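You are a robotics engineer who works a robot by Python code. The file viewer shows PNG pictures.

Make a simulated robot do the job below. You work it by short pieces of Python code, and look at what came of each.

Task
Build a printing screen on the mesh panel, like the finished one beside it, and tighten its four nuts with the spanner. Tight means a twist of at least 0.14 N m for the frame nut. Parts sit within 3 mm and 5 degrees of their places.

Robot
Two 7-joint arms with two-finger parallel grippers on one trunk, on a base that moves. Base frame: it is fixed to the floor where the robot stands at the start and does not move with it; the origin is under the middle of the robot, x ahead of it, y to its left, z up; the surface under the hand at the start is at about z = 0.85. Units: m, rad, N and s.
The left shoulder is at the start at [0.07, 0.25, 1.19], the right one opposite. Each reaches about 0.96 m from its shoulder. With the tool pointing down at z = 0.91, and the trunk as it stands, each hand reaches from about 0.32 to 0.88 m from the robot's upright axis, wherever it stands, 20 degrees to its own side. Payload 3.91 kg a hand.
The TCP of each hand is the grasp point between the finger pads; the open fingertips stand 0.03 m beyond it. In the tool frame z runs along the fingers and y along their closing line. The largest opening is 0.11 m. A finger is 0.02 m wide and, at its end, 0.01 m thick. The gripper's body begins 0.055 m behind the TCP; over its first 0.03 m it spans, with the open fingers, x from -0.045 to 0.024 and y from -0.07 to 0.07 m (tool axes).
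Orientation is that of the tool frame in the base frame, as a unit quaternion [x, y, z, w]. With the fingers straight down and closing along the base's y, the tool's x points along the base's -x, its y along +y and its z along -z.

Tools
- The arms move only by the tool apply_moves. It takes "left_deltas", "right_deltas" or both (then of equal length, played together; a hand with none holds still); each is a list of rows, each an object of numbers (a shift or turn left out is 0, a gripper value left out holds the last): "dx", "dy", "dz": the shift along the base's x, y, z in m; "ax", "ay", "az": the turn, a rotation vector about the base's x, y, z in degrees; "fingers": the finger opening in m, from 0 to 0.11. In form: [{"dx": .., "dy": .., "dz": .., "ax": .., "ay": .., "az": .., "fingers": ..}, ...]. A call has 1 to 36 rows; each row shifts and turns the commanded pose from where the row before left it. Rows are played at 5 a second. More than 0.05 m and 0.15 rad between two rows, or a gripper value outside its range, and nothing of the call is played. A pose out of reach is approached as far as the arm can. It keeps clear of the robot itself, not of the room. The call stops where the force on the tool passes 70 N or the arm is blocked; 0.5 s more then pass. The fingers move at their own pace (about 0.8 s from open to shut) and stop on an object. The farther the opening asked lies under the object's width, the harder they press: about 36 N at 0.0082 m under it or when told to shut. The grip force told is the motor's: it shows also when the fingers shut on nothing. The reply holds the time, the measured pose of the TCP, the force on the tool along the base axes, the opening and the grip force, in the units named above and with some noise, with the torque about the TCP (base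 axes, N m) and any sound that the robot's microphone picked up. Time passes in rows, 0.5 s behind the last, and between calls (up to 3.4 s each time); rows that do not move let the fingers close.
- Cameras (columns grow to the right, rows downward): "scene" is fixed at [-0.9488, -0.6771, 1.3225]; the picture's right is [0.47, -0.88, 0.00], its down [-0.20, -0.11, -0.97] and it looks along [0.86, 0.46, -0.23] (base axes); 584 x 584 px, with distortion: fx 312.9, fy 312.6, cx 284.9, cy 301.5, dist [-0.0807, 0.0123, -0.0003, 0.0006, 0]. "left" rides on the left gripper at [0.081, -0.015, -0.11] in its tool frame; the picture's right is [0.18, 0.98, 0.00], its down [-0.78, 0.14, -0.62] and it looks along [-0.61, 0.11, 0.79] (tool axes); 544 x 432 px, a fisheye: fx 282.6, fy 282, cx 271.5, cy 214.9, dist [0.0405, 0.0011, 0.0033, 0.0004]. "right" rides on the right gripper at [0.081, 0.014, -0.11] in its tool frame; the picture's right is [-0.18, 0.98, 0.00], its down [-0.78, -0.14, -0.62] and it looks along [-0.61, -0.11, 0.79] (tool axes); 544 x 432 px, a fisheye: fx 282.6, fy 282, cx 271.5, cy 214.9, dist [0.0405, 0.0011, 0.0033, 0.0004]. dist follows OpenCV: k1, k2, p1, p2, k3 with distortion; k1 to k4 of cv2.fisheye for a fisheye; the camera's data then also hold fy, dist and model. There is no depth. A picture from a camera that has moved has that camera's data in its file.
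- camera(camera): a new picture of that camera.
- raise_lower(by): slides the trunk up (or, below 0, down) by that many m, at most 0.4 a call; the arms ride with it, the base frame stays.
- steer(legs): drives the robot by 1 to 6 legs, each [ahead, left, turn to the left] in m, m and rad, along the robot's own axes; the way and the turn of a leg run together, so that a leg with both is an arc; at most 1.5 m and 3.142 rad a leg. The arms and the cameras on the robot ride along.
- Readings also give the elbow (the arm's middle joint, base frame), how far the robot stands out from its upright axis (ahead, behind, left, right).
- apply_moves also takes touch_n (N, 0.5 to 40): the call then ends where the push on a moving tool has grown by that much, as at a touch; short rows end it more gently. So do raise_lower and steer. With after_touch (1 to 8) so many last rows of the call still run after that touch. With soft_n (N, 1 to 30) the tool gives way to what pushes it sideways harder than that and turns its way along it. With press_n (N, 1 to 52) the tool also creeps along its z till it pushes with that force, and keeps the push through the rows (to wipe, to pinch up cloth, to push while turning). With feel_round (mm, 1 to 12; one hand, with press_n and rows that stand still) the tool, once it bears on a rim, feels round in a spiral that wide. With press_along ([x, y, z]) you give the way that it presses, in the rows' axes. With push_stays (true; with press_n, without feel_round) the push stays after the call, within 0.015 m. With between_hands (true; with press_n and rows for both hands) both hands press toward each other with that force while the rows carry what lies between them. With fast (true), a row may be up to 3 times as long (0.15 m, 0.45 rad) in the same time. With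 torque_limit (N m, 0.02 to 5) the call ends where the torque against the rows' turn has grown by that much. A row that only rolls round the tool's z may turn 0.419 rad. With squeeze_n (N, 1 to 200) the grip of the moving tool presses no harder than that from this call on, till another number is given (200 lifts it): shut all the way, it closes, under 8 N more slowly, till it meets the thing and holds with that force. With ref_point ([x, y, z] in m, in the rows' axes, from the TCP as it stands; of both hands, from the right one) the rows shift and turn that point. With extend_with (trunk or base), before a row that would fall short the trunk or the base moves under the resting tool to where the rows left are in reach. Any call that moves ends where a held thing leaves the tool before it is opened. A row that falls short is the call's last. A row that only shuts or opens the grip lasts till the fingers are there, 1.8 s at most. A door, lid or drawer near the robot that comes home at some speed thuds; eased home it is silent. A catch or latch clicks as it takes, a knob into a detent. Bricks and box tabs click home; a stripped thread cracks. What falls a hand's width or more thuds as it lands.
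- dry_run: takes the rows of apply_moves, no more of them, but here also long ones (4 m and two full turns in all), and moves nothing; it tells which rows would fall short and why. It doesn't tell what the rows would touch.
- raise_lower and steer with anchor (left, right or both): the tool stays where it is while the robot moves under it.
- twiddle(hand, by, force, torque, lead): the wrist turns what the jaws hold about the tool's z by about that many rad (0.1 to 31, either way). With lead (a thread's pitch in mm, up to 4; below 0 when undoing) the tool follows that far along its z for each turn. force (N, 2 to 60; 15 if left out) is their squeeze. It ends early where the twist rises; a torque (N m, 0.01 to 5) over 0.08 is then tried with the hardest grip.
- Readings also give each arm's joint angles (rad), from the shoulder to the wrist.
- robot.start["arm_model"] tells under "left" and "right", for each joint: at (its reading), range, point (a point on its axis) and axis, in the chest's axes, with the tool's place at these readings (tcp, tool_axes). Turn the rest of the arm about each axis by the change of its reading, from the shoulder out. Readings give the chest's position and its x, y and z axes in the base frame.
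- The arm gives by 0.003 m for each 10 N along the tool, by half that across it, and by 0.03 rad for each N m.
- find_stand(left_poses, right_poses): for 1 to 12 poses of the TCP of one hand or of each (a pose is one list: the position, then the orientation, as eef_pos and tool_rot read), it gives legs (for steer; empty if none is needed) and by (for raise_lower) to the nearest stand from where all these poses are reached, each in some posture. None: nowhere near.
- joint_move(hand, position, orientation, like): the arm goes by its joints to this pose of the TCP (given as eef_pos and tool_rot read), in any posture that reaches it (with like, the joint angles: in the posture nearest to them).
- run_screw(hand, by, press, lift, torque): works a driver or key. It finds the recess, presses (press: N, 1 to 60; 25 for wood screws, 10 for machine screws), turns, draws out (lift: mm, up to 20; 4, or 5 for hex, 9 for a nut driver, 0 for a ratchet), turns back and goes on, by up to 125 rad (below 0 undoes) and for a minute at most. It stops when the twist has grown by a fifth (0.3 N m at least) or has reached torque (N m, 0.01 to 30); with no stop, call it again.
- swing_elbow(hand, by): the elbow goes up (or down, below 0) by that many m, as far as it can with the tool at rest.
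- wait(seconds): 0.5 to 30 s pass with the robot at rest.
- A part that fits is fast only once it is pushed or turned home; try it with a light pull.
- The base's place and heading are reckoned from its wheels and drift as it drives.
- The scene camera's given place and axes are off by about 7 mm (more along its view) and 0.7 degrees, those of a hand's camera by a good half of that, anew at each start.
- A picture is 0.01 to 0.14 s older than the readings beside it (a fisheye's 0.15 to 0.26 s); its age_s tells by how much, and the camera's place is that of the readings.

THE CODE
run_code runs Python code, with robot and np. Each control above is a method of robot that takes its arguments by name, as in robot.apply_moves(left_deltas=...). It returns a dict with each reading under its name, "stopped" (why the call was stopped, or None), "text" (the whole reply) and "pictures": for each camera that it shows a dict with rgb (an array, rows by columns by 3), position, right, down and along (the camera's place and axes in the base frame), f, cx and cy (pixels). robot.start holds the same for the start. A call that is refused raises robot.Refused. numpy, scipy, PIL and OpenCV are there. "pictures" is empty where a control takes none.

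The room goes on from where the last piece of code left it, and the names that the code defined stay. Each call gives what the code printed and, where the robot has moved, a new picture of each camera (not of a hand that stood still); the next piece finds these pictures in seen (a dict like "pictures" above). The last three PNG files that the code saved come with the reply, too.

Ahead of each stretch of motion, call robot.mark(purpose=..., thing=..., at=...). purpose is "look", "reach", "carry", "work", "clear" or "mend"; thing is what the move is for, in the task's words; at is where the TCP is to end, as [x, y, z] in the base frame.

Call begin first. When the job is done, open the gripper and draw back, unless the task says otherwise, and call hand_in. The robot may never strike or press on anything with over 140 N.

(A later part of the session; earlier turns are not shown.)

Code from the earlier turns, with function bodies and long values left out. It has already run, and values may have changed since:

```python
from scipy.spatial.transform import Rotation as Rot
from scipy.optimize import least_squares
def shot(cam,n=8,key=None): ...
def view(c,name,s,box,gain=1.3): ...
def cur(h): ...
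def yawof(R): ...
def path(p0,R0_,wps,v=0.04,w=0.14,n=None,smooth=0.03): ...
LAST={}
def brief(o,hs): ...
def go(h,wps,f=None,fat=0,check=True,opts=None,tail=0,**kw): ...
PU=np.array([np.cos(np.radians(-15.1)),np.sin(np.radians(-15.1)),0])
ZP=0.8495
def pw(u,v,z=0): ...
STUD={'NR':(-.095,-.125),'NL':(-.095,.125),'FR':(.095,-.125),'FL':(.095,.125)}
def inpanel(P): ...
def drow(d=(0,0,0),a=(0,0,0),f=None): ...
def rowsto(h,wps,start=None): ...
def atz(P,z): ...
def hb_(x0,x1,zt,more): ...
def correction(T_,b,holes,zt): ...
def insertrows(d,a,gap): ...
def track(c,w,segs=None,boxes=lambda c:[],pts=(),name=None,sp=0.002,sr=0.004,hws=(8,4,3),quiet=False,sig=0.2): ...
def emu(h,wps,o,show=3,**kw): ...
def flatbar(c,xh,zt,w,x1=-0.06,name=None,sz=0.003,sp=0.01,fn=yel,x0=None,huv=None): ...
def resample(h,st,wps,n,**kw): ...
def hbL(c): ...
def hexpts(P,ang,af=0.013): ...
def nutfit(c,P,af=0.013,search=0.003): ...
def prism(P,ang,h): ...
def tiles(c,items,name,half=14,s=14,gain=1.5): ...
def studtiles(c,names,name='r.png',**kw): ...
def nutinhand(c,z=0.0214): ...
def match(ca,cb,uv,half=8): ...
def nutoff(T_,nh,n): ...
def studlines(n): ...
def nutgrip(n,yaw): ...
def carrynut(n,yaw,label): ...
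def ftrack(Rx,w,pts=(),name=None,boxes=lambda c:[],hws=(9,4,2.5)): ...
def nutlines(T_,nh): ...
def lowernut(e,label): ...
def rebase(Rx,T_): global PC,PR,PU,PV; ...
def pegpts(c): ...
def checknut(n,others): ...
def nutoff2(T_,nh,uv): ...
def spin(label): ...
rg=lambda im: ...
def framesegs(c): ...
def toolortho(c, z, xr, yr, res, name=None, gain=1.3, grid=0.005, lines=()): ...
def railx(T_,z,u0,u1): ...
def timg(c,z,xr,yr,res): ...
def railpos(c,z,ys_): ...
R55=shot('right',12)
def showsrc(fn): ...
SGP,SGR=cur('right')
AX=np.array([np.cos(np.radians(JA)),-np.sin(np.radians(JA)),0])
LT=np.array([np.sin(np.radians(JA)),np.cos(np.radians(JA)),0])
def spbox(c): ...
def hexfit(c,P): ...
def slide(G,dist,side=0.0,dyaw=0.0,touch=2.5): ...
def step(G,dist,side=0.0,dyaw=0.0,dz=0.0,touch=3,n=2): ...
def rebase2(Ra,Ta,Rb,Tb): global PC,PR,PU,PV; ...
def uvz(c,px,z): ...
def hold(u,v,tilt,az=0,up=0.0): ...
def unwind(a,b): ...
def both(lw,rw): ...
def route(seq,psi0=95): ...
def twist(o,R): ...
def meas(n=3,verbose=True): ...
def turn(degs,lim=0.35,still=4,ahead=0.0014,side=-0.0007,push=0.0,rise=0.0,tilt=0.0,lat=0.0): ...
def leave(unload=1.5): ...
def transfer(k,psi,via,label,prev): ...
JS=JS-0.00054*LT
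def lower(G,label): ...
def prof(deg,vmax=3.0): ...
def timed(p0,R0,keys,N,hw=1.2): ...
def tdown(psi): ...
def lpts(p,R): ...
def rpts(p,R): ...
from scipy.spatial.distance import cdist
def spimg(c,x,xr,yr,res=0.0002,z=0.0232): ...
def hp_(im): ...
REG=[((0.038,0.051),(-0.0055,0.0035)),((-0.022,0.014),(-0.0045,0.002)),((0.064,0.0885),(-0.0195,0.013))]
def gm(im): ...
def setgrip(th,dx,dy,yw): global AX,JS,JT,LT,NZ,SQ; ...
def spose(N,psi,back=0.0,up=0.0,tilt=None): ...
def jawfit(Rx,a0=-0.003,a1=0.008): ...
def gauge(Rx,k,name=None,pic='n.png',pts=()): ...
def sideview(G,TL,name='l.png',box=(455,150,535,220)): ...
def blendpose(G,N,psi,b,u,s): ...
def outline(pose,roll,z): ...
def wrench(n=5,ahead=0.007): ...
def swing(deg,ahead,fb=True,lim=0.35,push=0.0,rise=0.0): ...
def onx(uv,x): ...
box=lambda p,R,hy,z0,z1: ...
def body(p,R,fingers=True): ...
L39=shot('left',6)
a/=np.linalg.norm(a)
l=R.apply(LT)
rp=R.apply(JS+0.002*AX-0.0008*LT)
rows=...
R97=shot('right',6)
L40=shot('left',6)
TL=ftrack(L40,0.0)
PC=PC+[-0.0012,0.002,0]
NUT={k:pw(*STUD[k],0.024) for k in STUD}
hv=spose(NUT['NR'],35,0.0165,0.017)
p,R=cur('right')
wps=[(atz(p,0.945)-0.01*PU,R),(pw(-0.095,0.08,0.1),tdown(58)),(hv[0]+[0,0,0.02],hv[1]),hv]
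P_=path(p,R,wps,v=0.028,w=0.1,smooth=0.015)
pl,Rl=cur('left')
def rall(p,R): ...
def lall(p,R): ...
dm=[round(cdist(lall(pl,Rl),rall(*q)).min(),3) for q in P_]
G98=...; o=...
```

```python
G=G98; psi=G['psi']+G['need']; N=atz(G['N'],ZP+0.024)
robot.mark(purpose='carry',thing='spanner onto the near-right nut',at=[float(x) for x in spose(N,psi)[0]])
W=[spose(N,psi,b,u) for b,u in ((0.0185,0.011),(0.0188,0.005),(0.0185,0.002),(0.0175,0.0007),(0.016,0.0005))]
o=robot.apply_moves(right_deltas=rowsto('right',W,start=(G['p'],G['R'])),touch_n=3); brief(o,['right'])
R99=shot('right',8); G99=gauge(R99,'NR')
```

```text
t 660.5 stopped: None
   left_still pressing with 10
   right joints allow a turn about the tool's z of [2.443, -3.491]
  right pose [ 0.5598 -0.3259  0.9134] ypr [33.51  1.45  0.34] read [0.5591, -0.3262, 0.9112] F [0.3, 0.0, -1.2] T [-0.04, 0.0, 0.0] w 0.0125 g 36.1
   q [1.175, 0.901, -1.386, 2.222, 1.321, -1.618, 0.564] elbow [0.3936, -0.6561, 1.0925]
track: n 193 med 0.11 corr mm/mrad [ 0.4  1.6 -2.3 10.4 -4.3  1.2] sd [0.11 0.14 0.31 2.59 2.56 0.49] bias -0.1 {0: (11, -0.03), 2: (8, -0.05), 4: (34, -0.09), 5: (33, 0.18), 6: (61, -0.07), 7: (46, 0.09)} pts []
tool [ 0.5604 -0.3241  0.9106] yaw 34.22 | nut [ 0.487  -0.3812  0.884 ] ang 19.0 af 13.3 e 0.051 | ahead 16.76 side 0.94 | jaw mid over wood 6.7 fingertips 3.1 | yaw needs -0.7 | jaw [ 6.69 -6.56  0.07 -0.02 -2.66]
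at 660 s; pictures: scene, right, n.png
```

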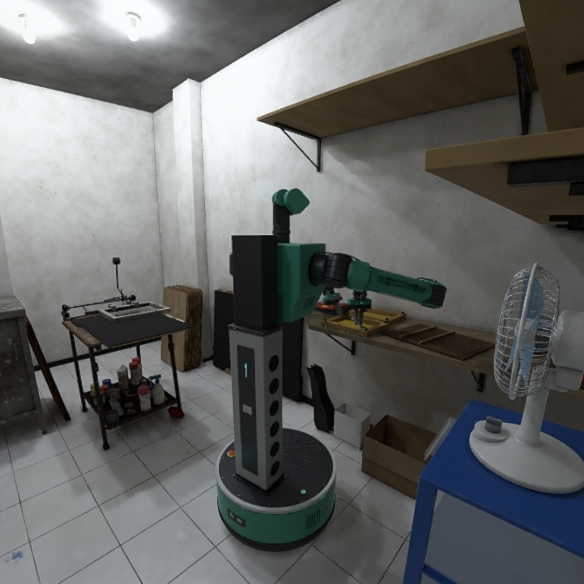

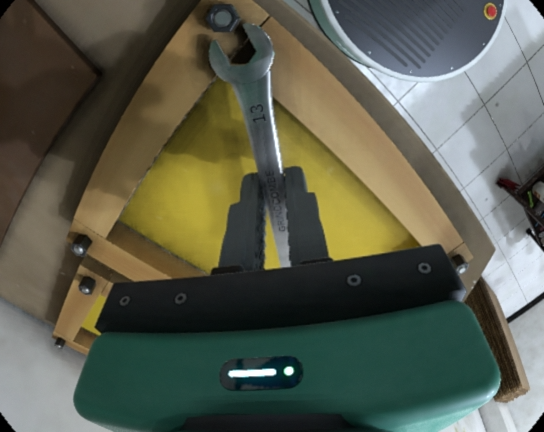

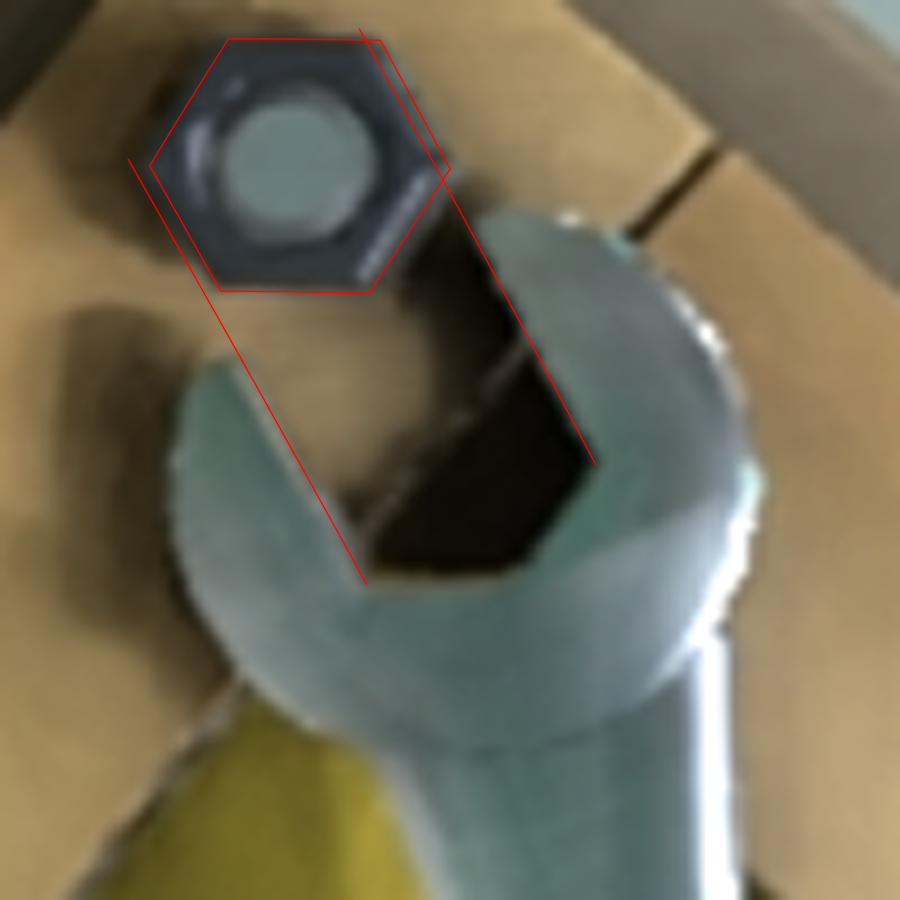

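```python
R=G99['R']; a=R.apply(AX); a[2]=0; a/=np.linalg.norm(a)
o=robot.apply_moves(right_deltas=[drow(a*0.0012,(0,0,-0.3)),drow(a*0.0011,(0,0,-0.2))]); brief(o,['right'])
R100=shot('right',8); G100=gauge(R100,'NR')
```

```text
t 661.1 stopped: None
   left_still pressing with 10
   right joints allow a turn about the tool's z of [2.443, -3.491]
  right pose [ 0.5585 -0.3275  0.9116] ypr [33.13  1.5   0.38] read [0.5591, -0.3275, 0.9097] F [-0.9, 0.2, 0.1] T [-0.01, -0.01, 0.02] w 0.0125 g 36.0
   q [1.171, 0.906, -1.386, 2.225, 1.319, -1.616, 0.571] elbow [0.3896, -0.6578, 1.0928]
track: n 189 med 0.09 corr mm/mrad [ 0.7  1.9  0.1  7.7 -3.1  1.7] sd [0.11 0.14 0.32 2.65 2.65 0.51] bias -0.08 {0: (10, -0.01), 2: (7, 0.01), 4: (34, -0.06), 5: (31, 0.07), 6: (60, -0.07), 7: (47, 0.06)} pts []
tool [ 0.5593 -0.3254  0.9113] yaw 33.87 | nut [ 0.4871 -0.3811  0.884 ] ang 19.1 af 13.3 e 0.052 | ahead 15.06 side 0.46 | jaw mid over wood 7.5 fingertips 3.8 | yaw needs -0.2 | jaw [ 6.66 -6.44  0.11  0.17 -3.97]
at 661 s; pictures: scene, n.png
```

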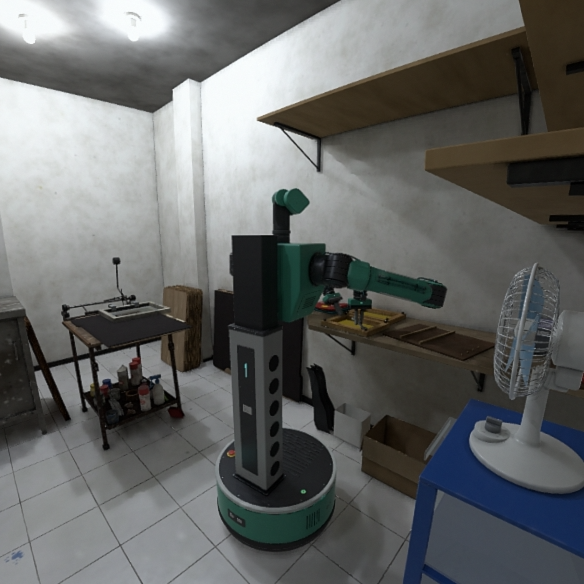

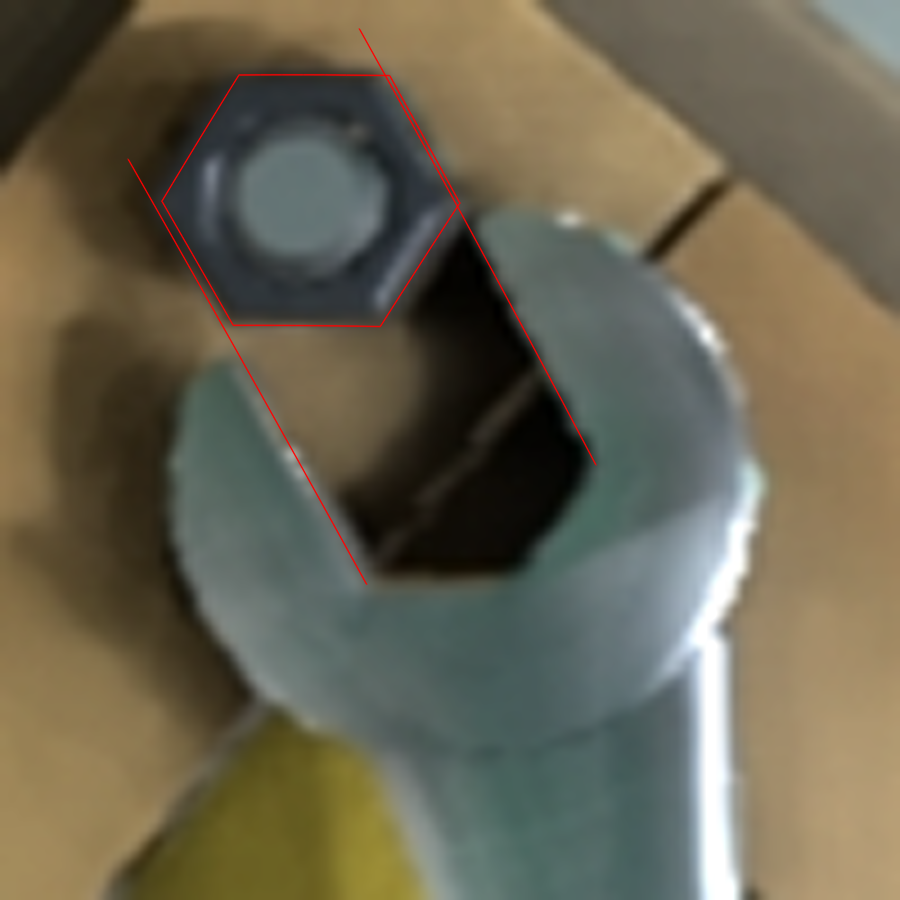

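```python
R=G100['R']; a=R.apply(AX); a[2]=0; a/=np.linalg.norm(a)
rows=[drow(a*d*1e-3+[0,0,-0.00005],(0,0,y)) for d,y in ((0.7,-0.17),(0.9,-0.03),(1.4,0),(1.8,0.1),(2.0,0.1),(2.0,-0.1),(2.0,-0.1),(1.7,0.1),(1.2,0))]
o=robot.apply_moves(right_deltas=rows,touch_n=6); brief(o,['right'])
R101=shot('right',8); G101=gauge(R101,'NR')
```

```text
t 663.3 stopped: None
   left_still pressing with 10
   right joints allow a turn about the tool's z of [2.443, -3.491]
  right pose [ 0.5501 -0.3385  0.9102] ypr [32.99  1.42  0.43] read [0.551, -0.3379, 0.9103] F [2.5, -1.4, -1.3] T [0.02, -0.1, 0.23] w 0.0125 g 35.6
   q [1.162, 0.944, -1.382, 2.25, 1.316, -1.607, 0.56] elbow [0.3783, -0.6668, 1.0918]
track: n 179 med 0.07 corr mm/mrad [ 0.1  2.4 -0.1  4.   0.   2. ] sd [0.11 0.13 0.4  3.03 3.28 0.48] bias -0.02 {0: (6, 0.03), 2: (2, 0.06), 4: (31, -0.03), 5: (33, 0.07), 6: (62, -0.03), 7: (45, 0.03)} pts []
tool [ 0.5502 -0.336   0.9099] yaw 33.75 | nut [ 0.4879 -0.3802  0.884 ] ang 18.0 af 15.3 e 0.116 | ahead -0.05 side 0.18 | jaw mid over wood 6.1 fingertips 2.4 | yaw needs -1.2 | jaw [ 6.37 -6.7  -0.16  1.52  0.36]
at 663 s; pictures: scene, right, n.png
```

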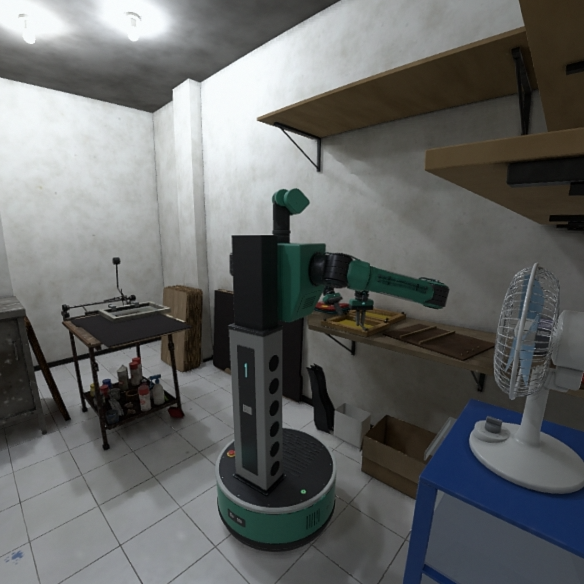

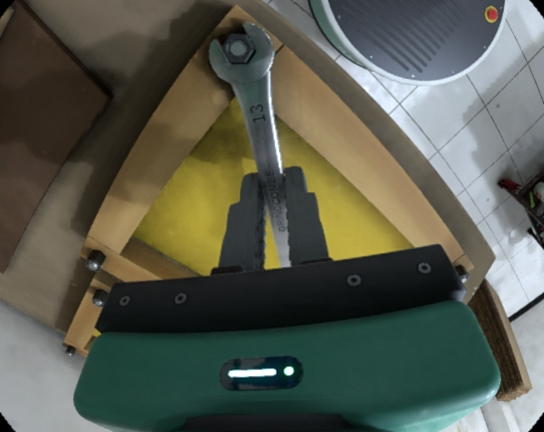

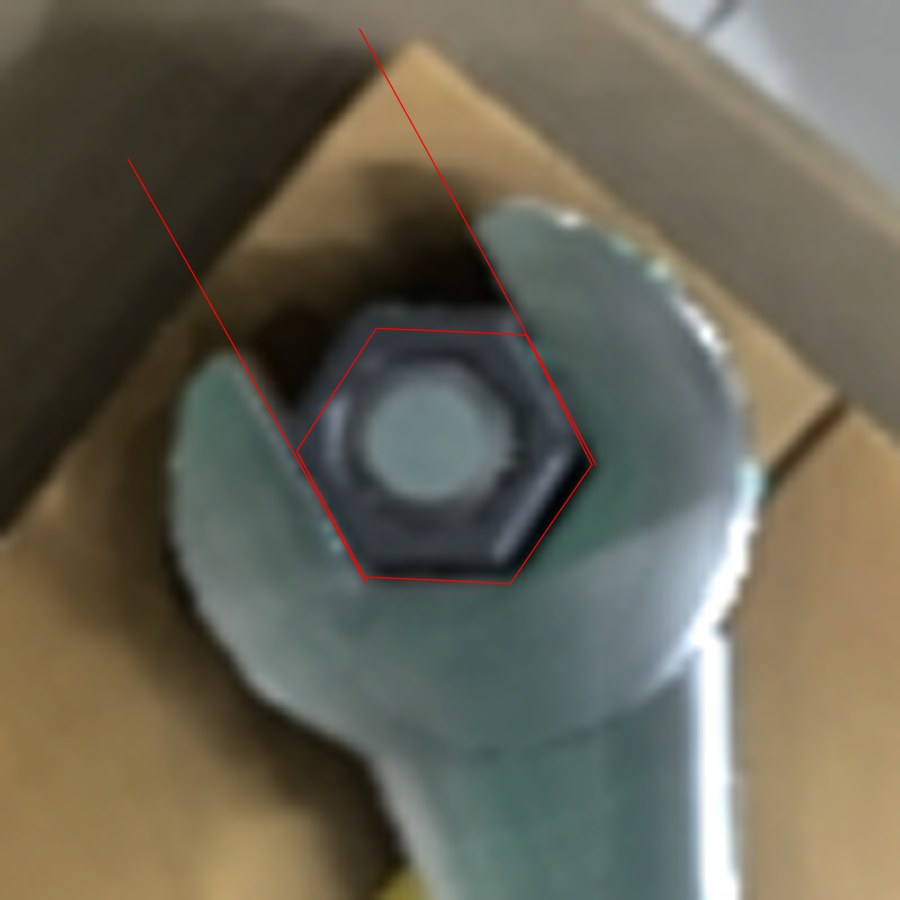

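```python
robot.mark(purpose='work',thing='tighten the near-right nut with the spanner',at=[float(x) for x in spose(NUT['NR'],G101['psi']-40)[0]])
o=turn([-0.6,-1.1,-1.3,-1.1,-0.7,-0.4,-0.2,-0.15,-0.15],lim=0.4,still=4,ahead=0.0009,side=-0.0001,lat=-0.0014,rise=0.0008)
if not o['stopped']: o=turn([-0.15,-0.15],still=4,ahead=0.0009,side=-0.0001,lat=-0.0002)
R102=shot('right',8); G102=gauge(R102,'NR')
```

```text
t 666.0 stopped: None
   left_mean force [1.46, 0.95, 10.03]
   left_still pressing with 10
   right_mean force [-2.24, 0.78, -3.86]
   right joints allow a turn about the tool's z of [2.443, -3.665]
  right pose [ 0.555  -0.3457  0.9122] ypr [27.37  1.15  1.16] read [0.5555, -0.346, 0.9101] F [-2.3, 0.4, -3.8] T [0.06, -0.06, 0.2] w 0.0125 g 35.7
   q [1.175, 0.965, -1.389, 2.236, 1.33, -1.585, 0.627] elbow [0.3724, -0.6677, 1.1]
twist at nut 0.338 (wrist 0.20, lever 0.138) | F along jaw 1.4 across 2.1 up -3.9
t 667.3 stopped: None
   left_mean force [1.12, 0.75, 10.13]
   left_still pressing with 10
   right_mean force [-1.78, 0.16, -3.43]
   right joints allow a turn about the tool's z of [2.443, -3.665]
  right pose [ 0.555  -0.3458  0.9123] ypr [27.35  1.15  1.17] read [0.5555, -0.346, 0.9101] F [-1.2, 1.1, -2.5] T [0.09, -0.03, 0.15] w 0.0125 g 36.4
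   q [1.175, 0.965, -1.389, 2.236, 1.33, -1.585, 0.628] elbow [0.3724, -0.6677, 1.1]
twist at nut 0.229 (wrist 0.15, lever 0.079) | F along jaw 1.4 across 1.3 up -3.4
track: n 176 med 0.08 corr mm/mrad [-0.8  2.6 -1.7  1.4  0.6 -4.5] sd [0.12 0.11 0.4  2.08 3.62 0.48] bias 0.01 {0: (2, 0.04), 3: (1, 0.2), 4: (37, -0.02), 5: (30, 0.08), 6: (62, -0.04), 7: (44, 0.07)} pts []
tool [ 0.5542 -0.3431  0.9105] yaw 27.73 | nut [ 0.4879 -0.3803  0.884 ] ang 16.2 af 15.2 e 0.114 | ahead -0.11 side 0.14 | jaw mid over wood 6.1 fingertips 3.0 | yaw needs +3.0 | jaw [ 6.41 -6.82 -0.21  3.66  2.  ]
at 667 s; pictures: scene, right, n.png
```

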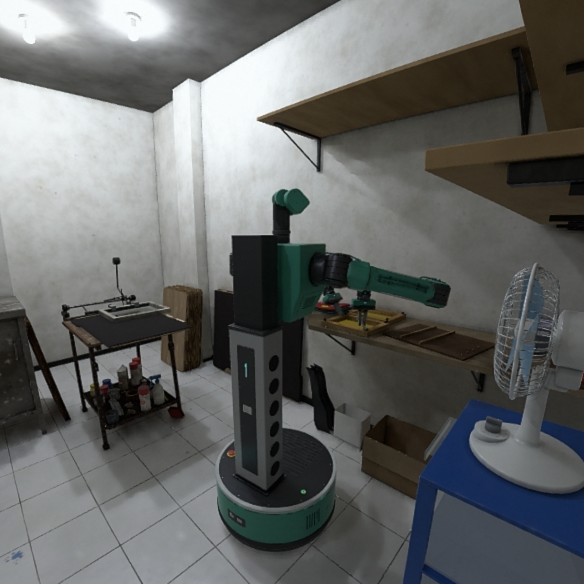

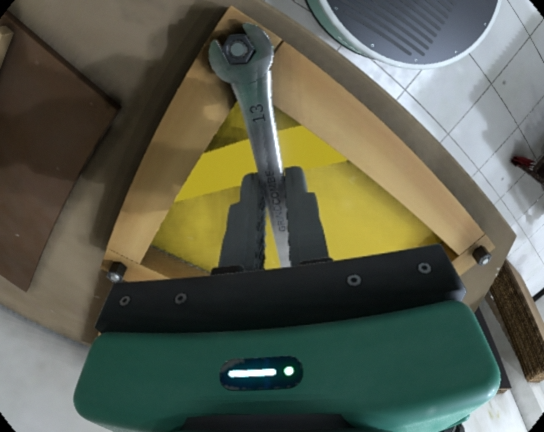

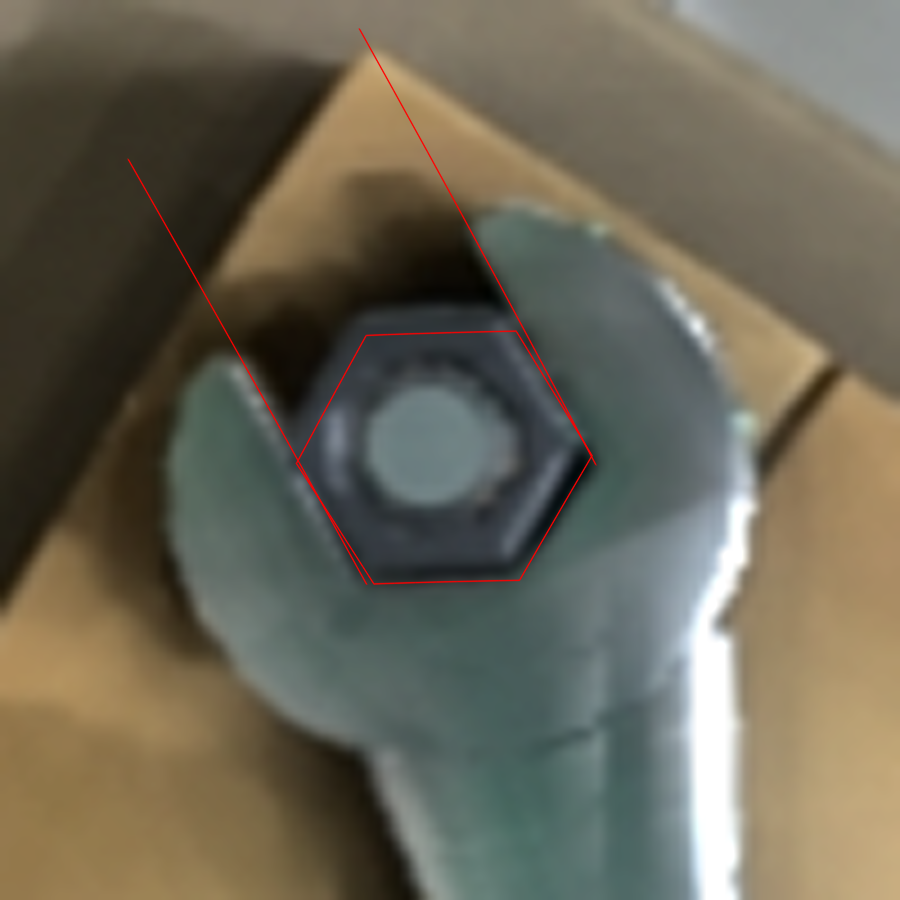

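```python
p,R=cur('right'); n=p+R.apply(JS+0.001*AX)
W=[(n+Rot.from_euler('z',d,degrees=True).apply(p-n),Rot.from_euler('z',d,degrees=True)*R) for d in (30,50,60,70,80)]
print(robot.dry_run(right_deltas=rowsto('right',W))['text'])
robot.mark(purpose='mend',thing='back the finger-tightened near-right nut off, to tighten it with the spanner',at=[float(x) for x in W[1][0]])
o=turn([-x for x in prof(25,2.5)],lim=0.75,still=3,ahead=0.0009,side=0.0,lat=0.0012,rise=-0.001)
if not o['stopped']: o=turn([0.15,0.15],still=4,ahead=0.0009,side=0.0,lat=0.0002)
R103=shot('right',8); G103=gauge(R103,'NR')
```

```text
every row is in reach
t 671.0 stopped: None
   left_mean force [1.68, -0.17, 10.31]
   left_still pressing with 10
   right_mean force [3.51, 0.62, 1.32]
   right joints allow a turn about the tool's z of [2.793, -3.316]
  right pose [ 0.5329 -0.3205  0.9105] ypr [51.85  1.44 -0.14] read [0.5336, -0.3205, 0.9101] F [2.8, 1.1, 1.4] T [-0.08, -0.01, 0.05] w 0.0125 g 35.6
   q [1.187, 0.915, -1.428, 2.3, 1.309, -1.614, 0.314] elbow [0.3886, -0.6611, 1.093]
twist at nut -0.143 (wrist 0.05, lever -0.193) | F along jaw -2.0 across -3.0 up 1.3
t 672.3 stopped: None
   left_mean force [1.67, -0.37, 10.35]
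   left_still pressing with 10
   right_mean force [2.68, 0.83, 1.41]
   right joints allow a turn about the tool's z of [2.793, -3.316]
  right pose [ 0.5328 -0.3205  0.9105] ypr [51.85  1.44 -0.15] read [0.5335, -0.3205, 0.9101] F [3.3, 0.7, 1.2] T [-0.05, 0.08, 0.01] w 0.0125 g 36.2
   q [1.187, 0.915, -1.428, 2.3, 1.309, -1.614, 0.314] elbow [0.3886, -0.6611, 1.093]
twist at nut -0.121 (wrist 0.01, lever -0.131) | F along jaw -1.9 across -2.2 up 1.4
track: n 144 med 0.08 corr mm/mrad [ 0.2  2.1 -0.2  5.1  2.7 -1.7] sd [0.12 0.15 0.49 3.4  2.72 0.72] bias -0.04 {0: (17, 0.03), 2: (18, 0.03), 5: (30, 0.01), 6: (34, -0.03), 7: (45, -0.01)} pts []
tool [ 0.5329 -0.3183  0.9101] yaw 52.39 | nut [ 0.4875 -0.3798  0.884 ] ang 37.1 af 15.4 e 0.121 | ahead -0.13 side 0.78 | jaw mid over wood 6.3 fingertips 2.6 | yaw needs -0.8 | jaw [ 7.18 -6.47  0.35  1.81  2.1 ]
at 672 s; pictures: scene, right, n.png
```

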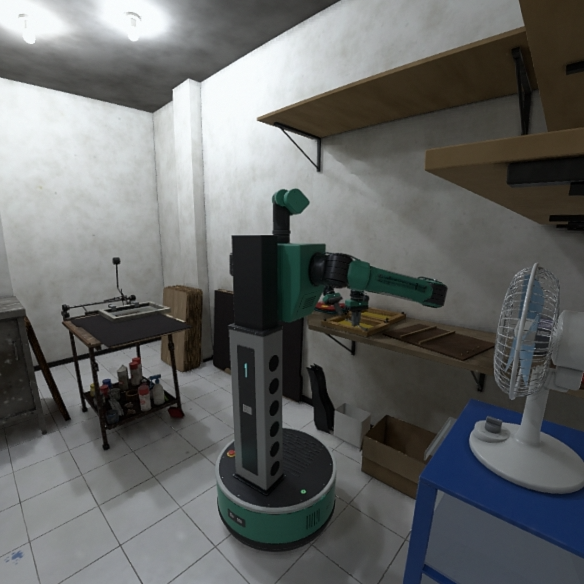

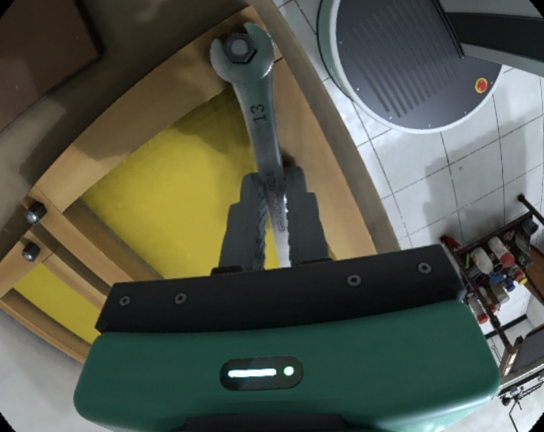

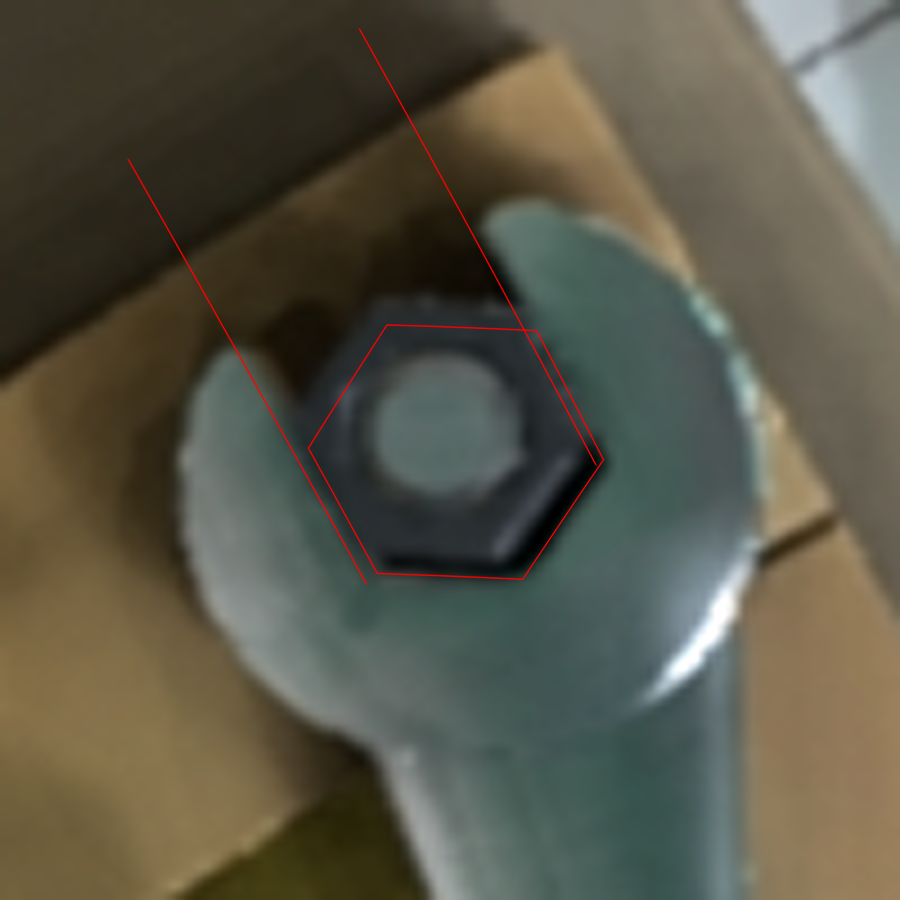

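```python
o=turn([-x for x in prof(27,2.8)],lim=0.6,still=3,ahead=0.0009,side=0.0005,lat=0.0,rise=0.0007,push=-0.0002)
R104=shot('right',8); view(R104,'n.png',9,(190,0,290,100),gain=1.6); print(jawfit(R104))
```

```text
t 676.0 stopped: None
   left_mean force [1.28, -0.98, 9.88]
   left_still pressing with 10
   right_mean force [0.64, 2.7, -0.47]
   right joints allow a turn about the tool's z of [3.142, -2.967]
  right pose [ 0.4991 -0.3064  0.9114] ypr [79.09  1.39 -0.39] read [0.4991, -0.3064, 0.9116] F [0.4, 2.4, -1.0] T [0.1, 0.03, -0.06] w 0.0125 g 35.7
   q [1.192, 0.908, -1.468, 2.395, 1.288, -1.618, -0.054] elbow [0.394, -0.6587, 1.097]
twist at nut -0.078 (wrist -0.06, lever -0.018) | F along jaw -2.6 across -0.9 up -0.5
[ 7.28 -6.51  0.38  2.21 -0.7 ]
at 676 s; pictures: scene, right, n.png
```

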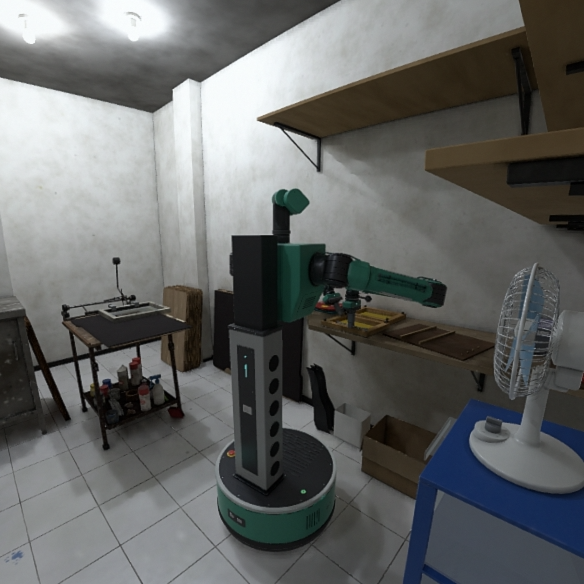

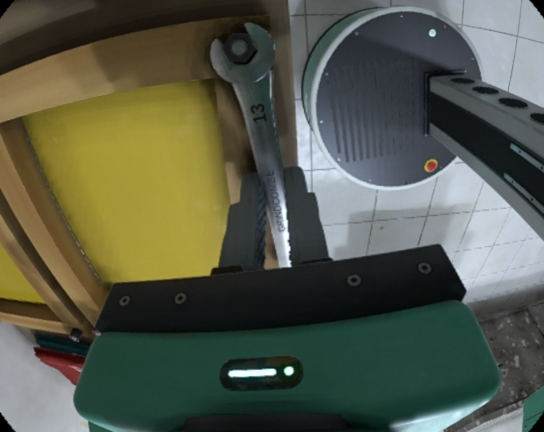

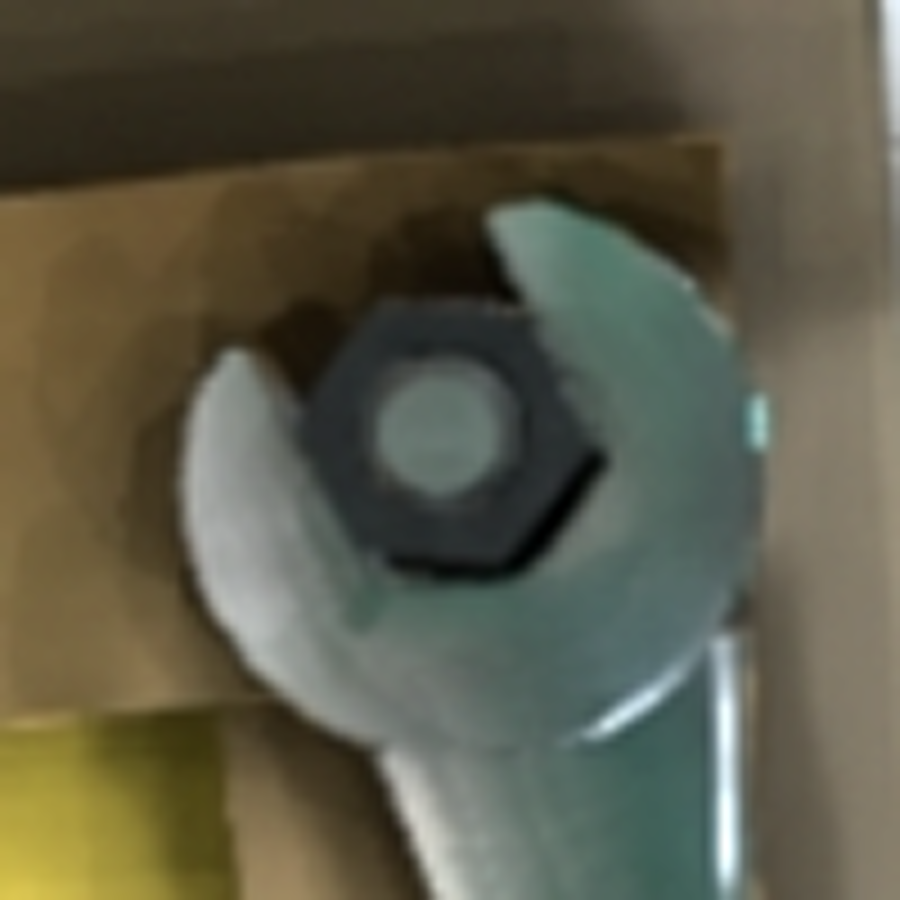

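```python
o=turn([-x for x in prof(18,2.8)],lim=0.6,still=3,ahead=0.0009,side=0.0005,push=-0.0004)
if not o['stopped']:
    R105=shot('right',4); view(R105,'n0.png',6,(190,0,290,100),gain=1.6)
    robot.mark(purpose='work',thing='tighten the near-right nut with the spanner',at=[float(x) for x in spose(NUT['NR'],30)[0]])
    o=turn(prof(26,3.0),lim=0.6,still=3,ahead=0.0009,side=0.0,lat=-0.0006)
    R106=shot('right',6); view(R106,'n.png',9,(190,0,290,100),gain=1.6); print(jawfit(R106))
```

```text
t 679.1 stopped: None
   left_mean force [1.34, -0.13, 10.36]
   left_still pressing with 10
   right_mean force [-1.34, -1.24, -1.88]
   right joints allow a turn about the tool's z of [3.491, -2.618]
  right pose [ 0.4745 -0.306   0.9107] ypr [96.96  1.29 -0.95] read [0.4741, -0.3065, 0.9099] F [-1.0, -0.5, -1.1] T [0.06, 0.03, -0.15] w 0.0125 g 35.7
   q [1.22, 0.925, -1.515, 2.463, 1.278, -1.613, -0.305] elbow [0.3903, -0.6595, 1.1015]
twist at nut -0.032 (wrist -0.15, lever 0.118) | F along jaw 0.7 across 1.7 up -1.9
t 682.6 stopped: None
   left_mean force [1.26, 0.4, 10.42]
   left_still pressing with 10
   right_mean force [-2.16, -2.81, -0.71]
   right joints allow a turn about the tool's z of [2.967, -3.142]
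  right pose [ 0.5094 -0.3087  0.9117] ypr [71.12  1.73 -0.35] read [0.508, -0.3085, 0.9114] F [-2.3, -2.9, -1.4] T [-0.06, -0.01, -0.01] w 0.0125 g 36.3
   q [1.201, 0.901, -1.456, 2.365, 1.307, -1.623, 0.059] elbow [0.396, -0.6567, 1.0925]
twist at nut 0.089 (wrist -0.01, lever 0.099) | F along jaw 3.0 across 2.0 up -0.7
[ 7.14 -6.52  0.31  1.4  -0.92]
at 683 s; pictures: scene, right, n0.png, n.png
```

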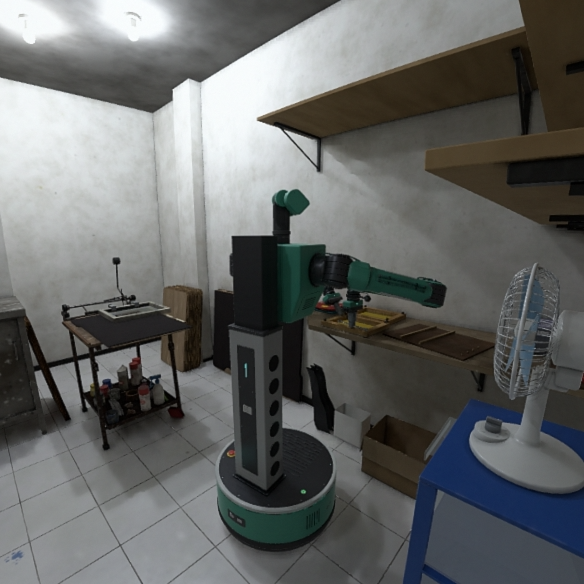

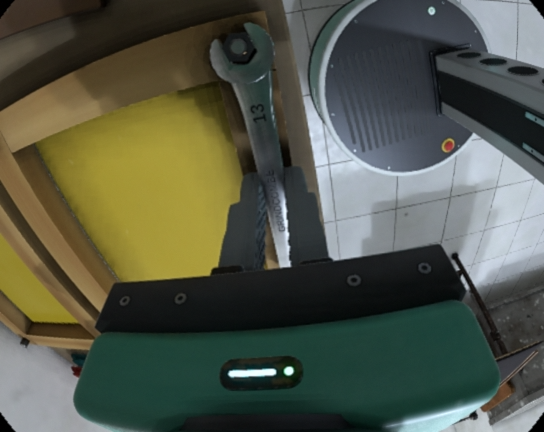

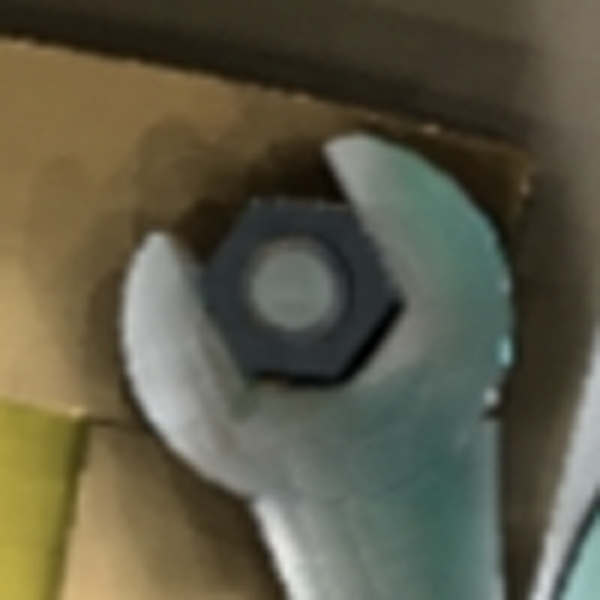

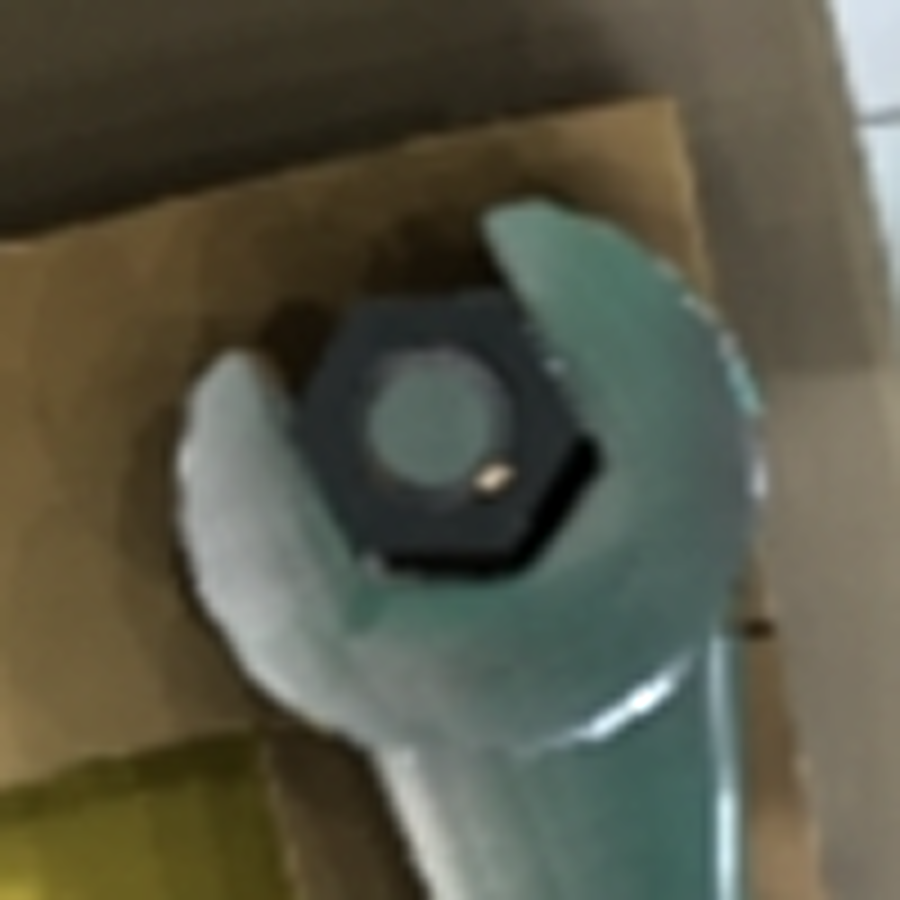

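```python
o=turn(prof(41,3.0),lim=0.65,still=3,ahead=0.0011,side=0.0,lat=0.0003,push=0.0004)
if not o['stopped']: o=turn([-0.15,-0.15],still=4,ahead=0.0011,side=0.0,lat=-0.0002)
R107=shot('right',6); G107=gauge(R107,'NR'); 
L41=shot('left',6); TL=ftrack(L41,0.0)
```

```text
t 688.7 stopped: None
   left_mean force [0.96, 0.55, 10.56]
   left_still pressing with 10
   right_mean force [0.24, -1.71, -0.98]
   right joints allow a turn about the tool's z of [2.443, -3.491]
  right pose [ 0.5525 -0.3406  0.9111] ypr [30.42  1.72  0.64] read [0.5532, -0.3392, 0.9101] F [0.6, -2.1, -0.7] T [-0.01, -0.01, 0.38] w 0.0125 g 36.2
   q [1.171, 0.949, -1.382, 2.243, 1.333, -1.606, 0.593] elbow [0.3769, -0.6652, 1.0939]
twist at nut 0.259 (wrist 0.38, lever -0.121) | F along jaw 1.1 across -1.4 up -1.0
t 690.0 stopped: None
   left_mean force [1.18, -0.43, 10.1]
   left_still pressing with 10
   right_mean force [-0.99, 0.59, -1.2]
   right joints allow a turn about the tool's z of [2.443, -3.491]
  right pose [ 0.5524 -0.3409  0.9111] ypr [29.84  1.72  0.73] read [0.5536, -0.3397, 0.9101] F [-1.4, 1.1, -1.5] T [0.03, 0.01, 0.25] w 0.0125 g 35.4
   q [1.171, 0.951, -1.381, 2.241, 1.333, -1.604, 0.6] elbow [0.3769, -0.6652, 1.0939]
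twist at nut 0.329 (wrist 0.25, lever 0.079) | F along jaw 0.3 across 1.1 up -1.2
track: n 175 med 0.1 corr mm/mrad [ 0.6  2.  -0.6  4.7 -2.  -2.2] sd [0.12 0.13 0.41 2.98 3.56 0.49] bias -0.0 {0: (4, 0.02), 4: (34, -0.07), 5: (30, 0.1), 6: (62, -0.03), 7: (45, 0.07)} pts []
tool [ 0.5531 -0.3388  0.9103] yaw 30.35 | nut [ 0.4881 -0.3801  0.884 ] ang 21.1 af 15.2 e 0.118 | ahead 0.76 side -0.39 | jaw mid over wood 6.6 fingertips 2.7 | yaw needs +5.2 | jaw [ 6.55 -7.14 -0.3  -1.92  0.41]
track: n 199 med 0.15 corr mm/mrad [ 0.9  1.8 -0.2  1.2 -2.7  2.1] sd [0.15 0.13 0.25 1.69 2.02 0.82] bias 0.03 {0: (24, -0.11), 1: (29, 0.1), 2: (36, -0.07), 3: (22, 0.63), 4: (42, -0.01), 6: (46, -0.12)} pts []
at 690 s; pictures: scene, right, n.png
```

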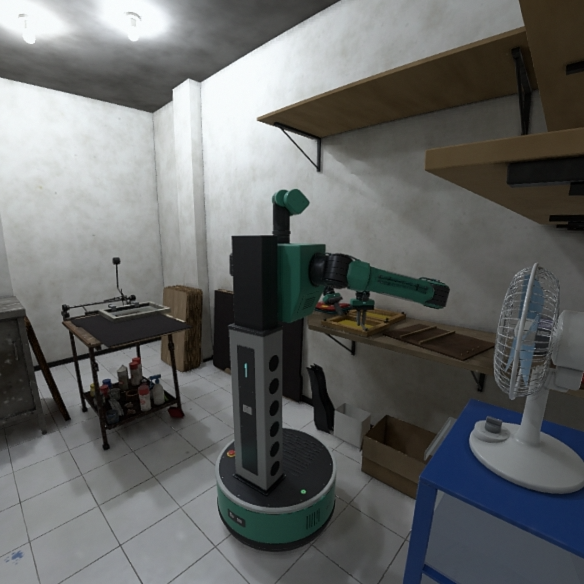

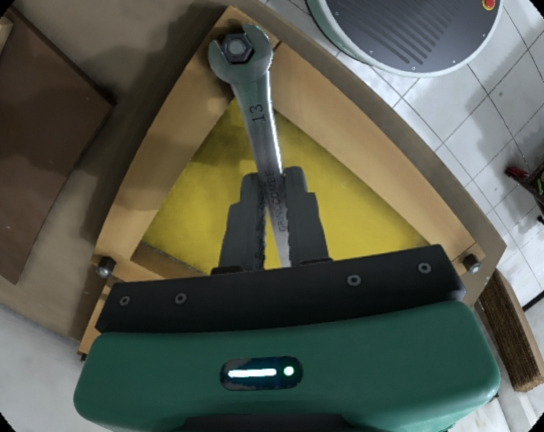

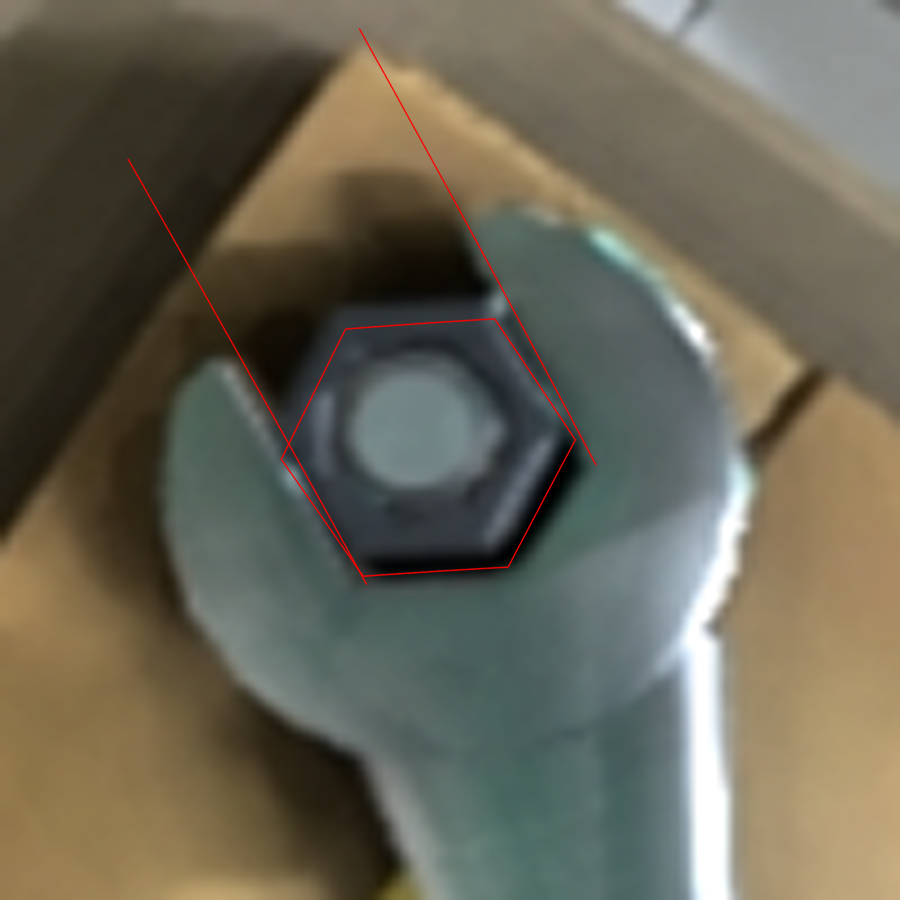

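```python
p,R=cur('right'); a=R.apply(AX); a[2]=0; a/=np.linalg.norm(a); l=R.apply(LT); l[2]=0
robot.mark(purpose='clear',thing='spanner off the near-right nut',at=[float(x) for x in p-0.017*a])
rp=R.apply(JS+0.0013*AX-0.0004*LT)
rows=[drow(0.0001*l-0.0002*a,(0,0,1.1)),drow(0.0001*l-0.0003*a,(0,0,1.1))]+[drow(-a*d) for d in (0.0015,0.0025,0.0035,0.0035,0.0035,0.002)]
o=robot.apply_moves(right_deltas=rows,ref_point=[float(x) for x in rp],touch_n=7); brief(o,['right'])
R108=shot('right',8); G108=gauge(R108,'NR')
print(SGP,yawof(SGR))
A_=[ (hp_ if i<2 else gm)(spimg(R55,[0]*5,*r_)) for i,r_ in enumerate(REG)]
def f(x): return np.concatenate([((hp_ if i<2 else gm)(spimg(R108,list(x)+[0],*r_))-A_[i]).ravel()/np.sqrt(A_[i].size) for i,r_ in enumerate(REG)])
s=least_squares(f,[np.radians(4.5),0.0003,0.0001,-0.012],x_scale=[0.02,3e-4,3e-4,0.005],method='trf',jac=lambda x:np.array([(f(x+d)-f(x-d))/(2*d.sum()) for d in np.diag([0.004,5e-5,5e-5,0.001])]).T)
print('tilt %.2f dx %.2f dy %.2f yaw %.2f cost %.2f'%(np.degrees(s.x[0]),s.x[1]*1e3,s.x[2]*1e3,np.degrees(s.x[3]),s.cost))
```

```text
t 691.9 stopped: None
   left_still pressing with 10
   right joints allow a turn about the tool's z of [2.443, -3.491]
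  right pose [ 0.5629 -0.3271  0.9111] ypr [31.85  1.78  0.73] read [0.562, -0.3264, 0.9106] F [-0.5, 1.9, -1.1] T [-0.03, -0.02, 0.03] w 0.0125 g 36.2
   q [1.176, 0.899, -1.384, 2.213, 1.332, -1.616, 0.585] elbow [0.3884, -0.6589, 1.092]
track: n 190 med 0.12 corr mm/mrad [-1.9  0.6 -1.1 10.2 -7.3 -0.6] sd [0.11 0.13 0.32 2.61 2.74 0.5 ] bias -0.08 {0: (9, 0.0), 2: (5, -0.03), 4: (35, -0.07), 5: (34, 0.22), 6: (61, -0.06), 7: (46, 0.12)} pts []
tool [ 0.5611 -0.3262  0.9094] yaw 32.45 | nut [ 0.487  -0.3809  0.884 ] ang 18.7 af 13.3 e 0.050 | ahead 16.00 side 0.13 | jaw mid over wood 5.5 fingertips 1.8 | yaw needs +0.8 | jaw [ 6.59 -6.73 -0.07  0.13 -1.46]
[ 0.7033 -0.7148  0.8953] [59.9683 -0.0602  0.5514]
tilt 5.51 dx 0.42 dy 0.11 yaw -0.91 cost 0.67
at 692 s; pictures: scene, right, n.png
```

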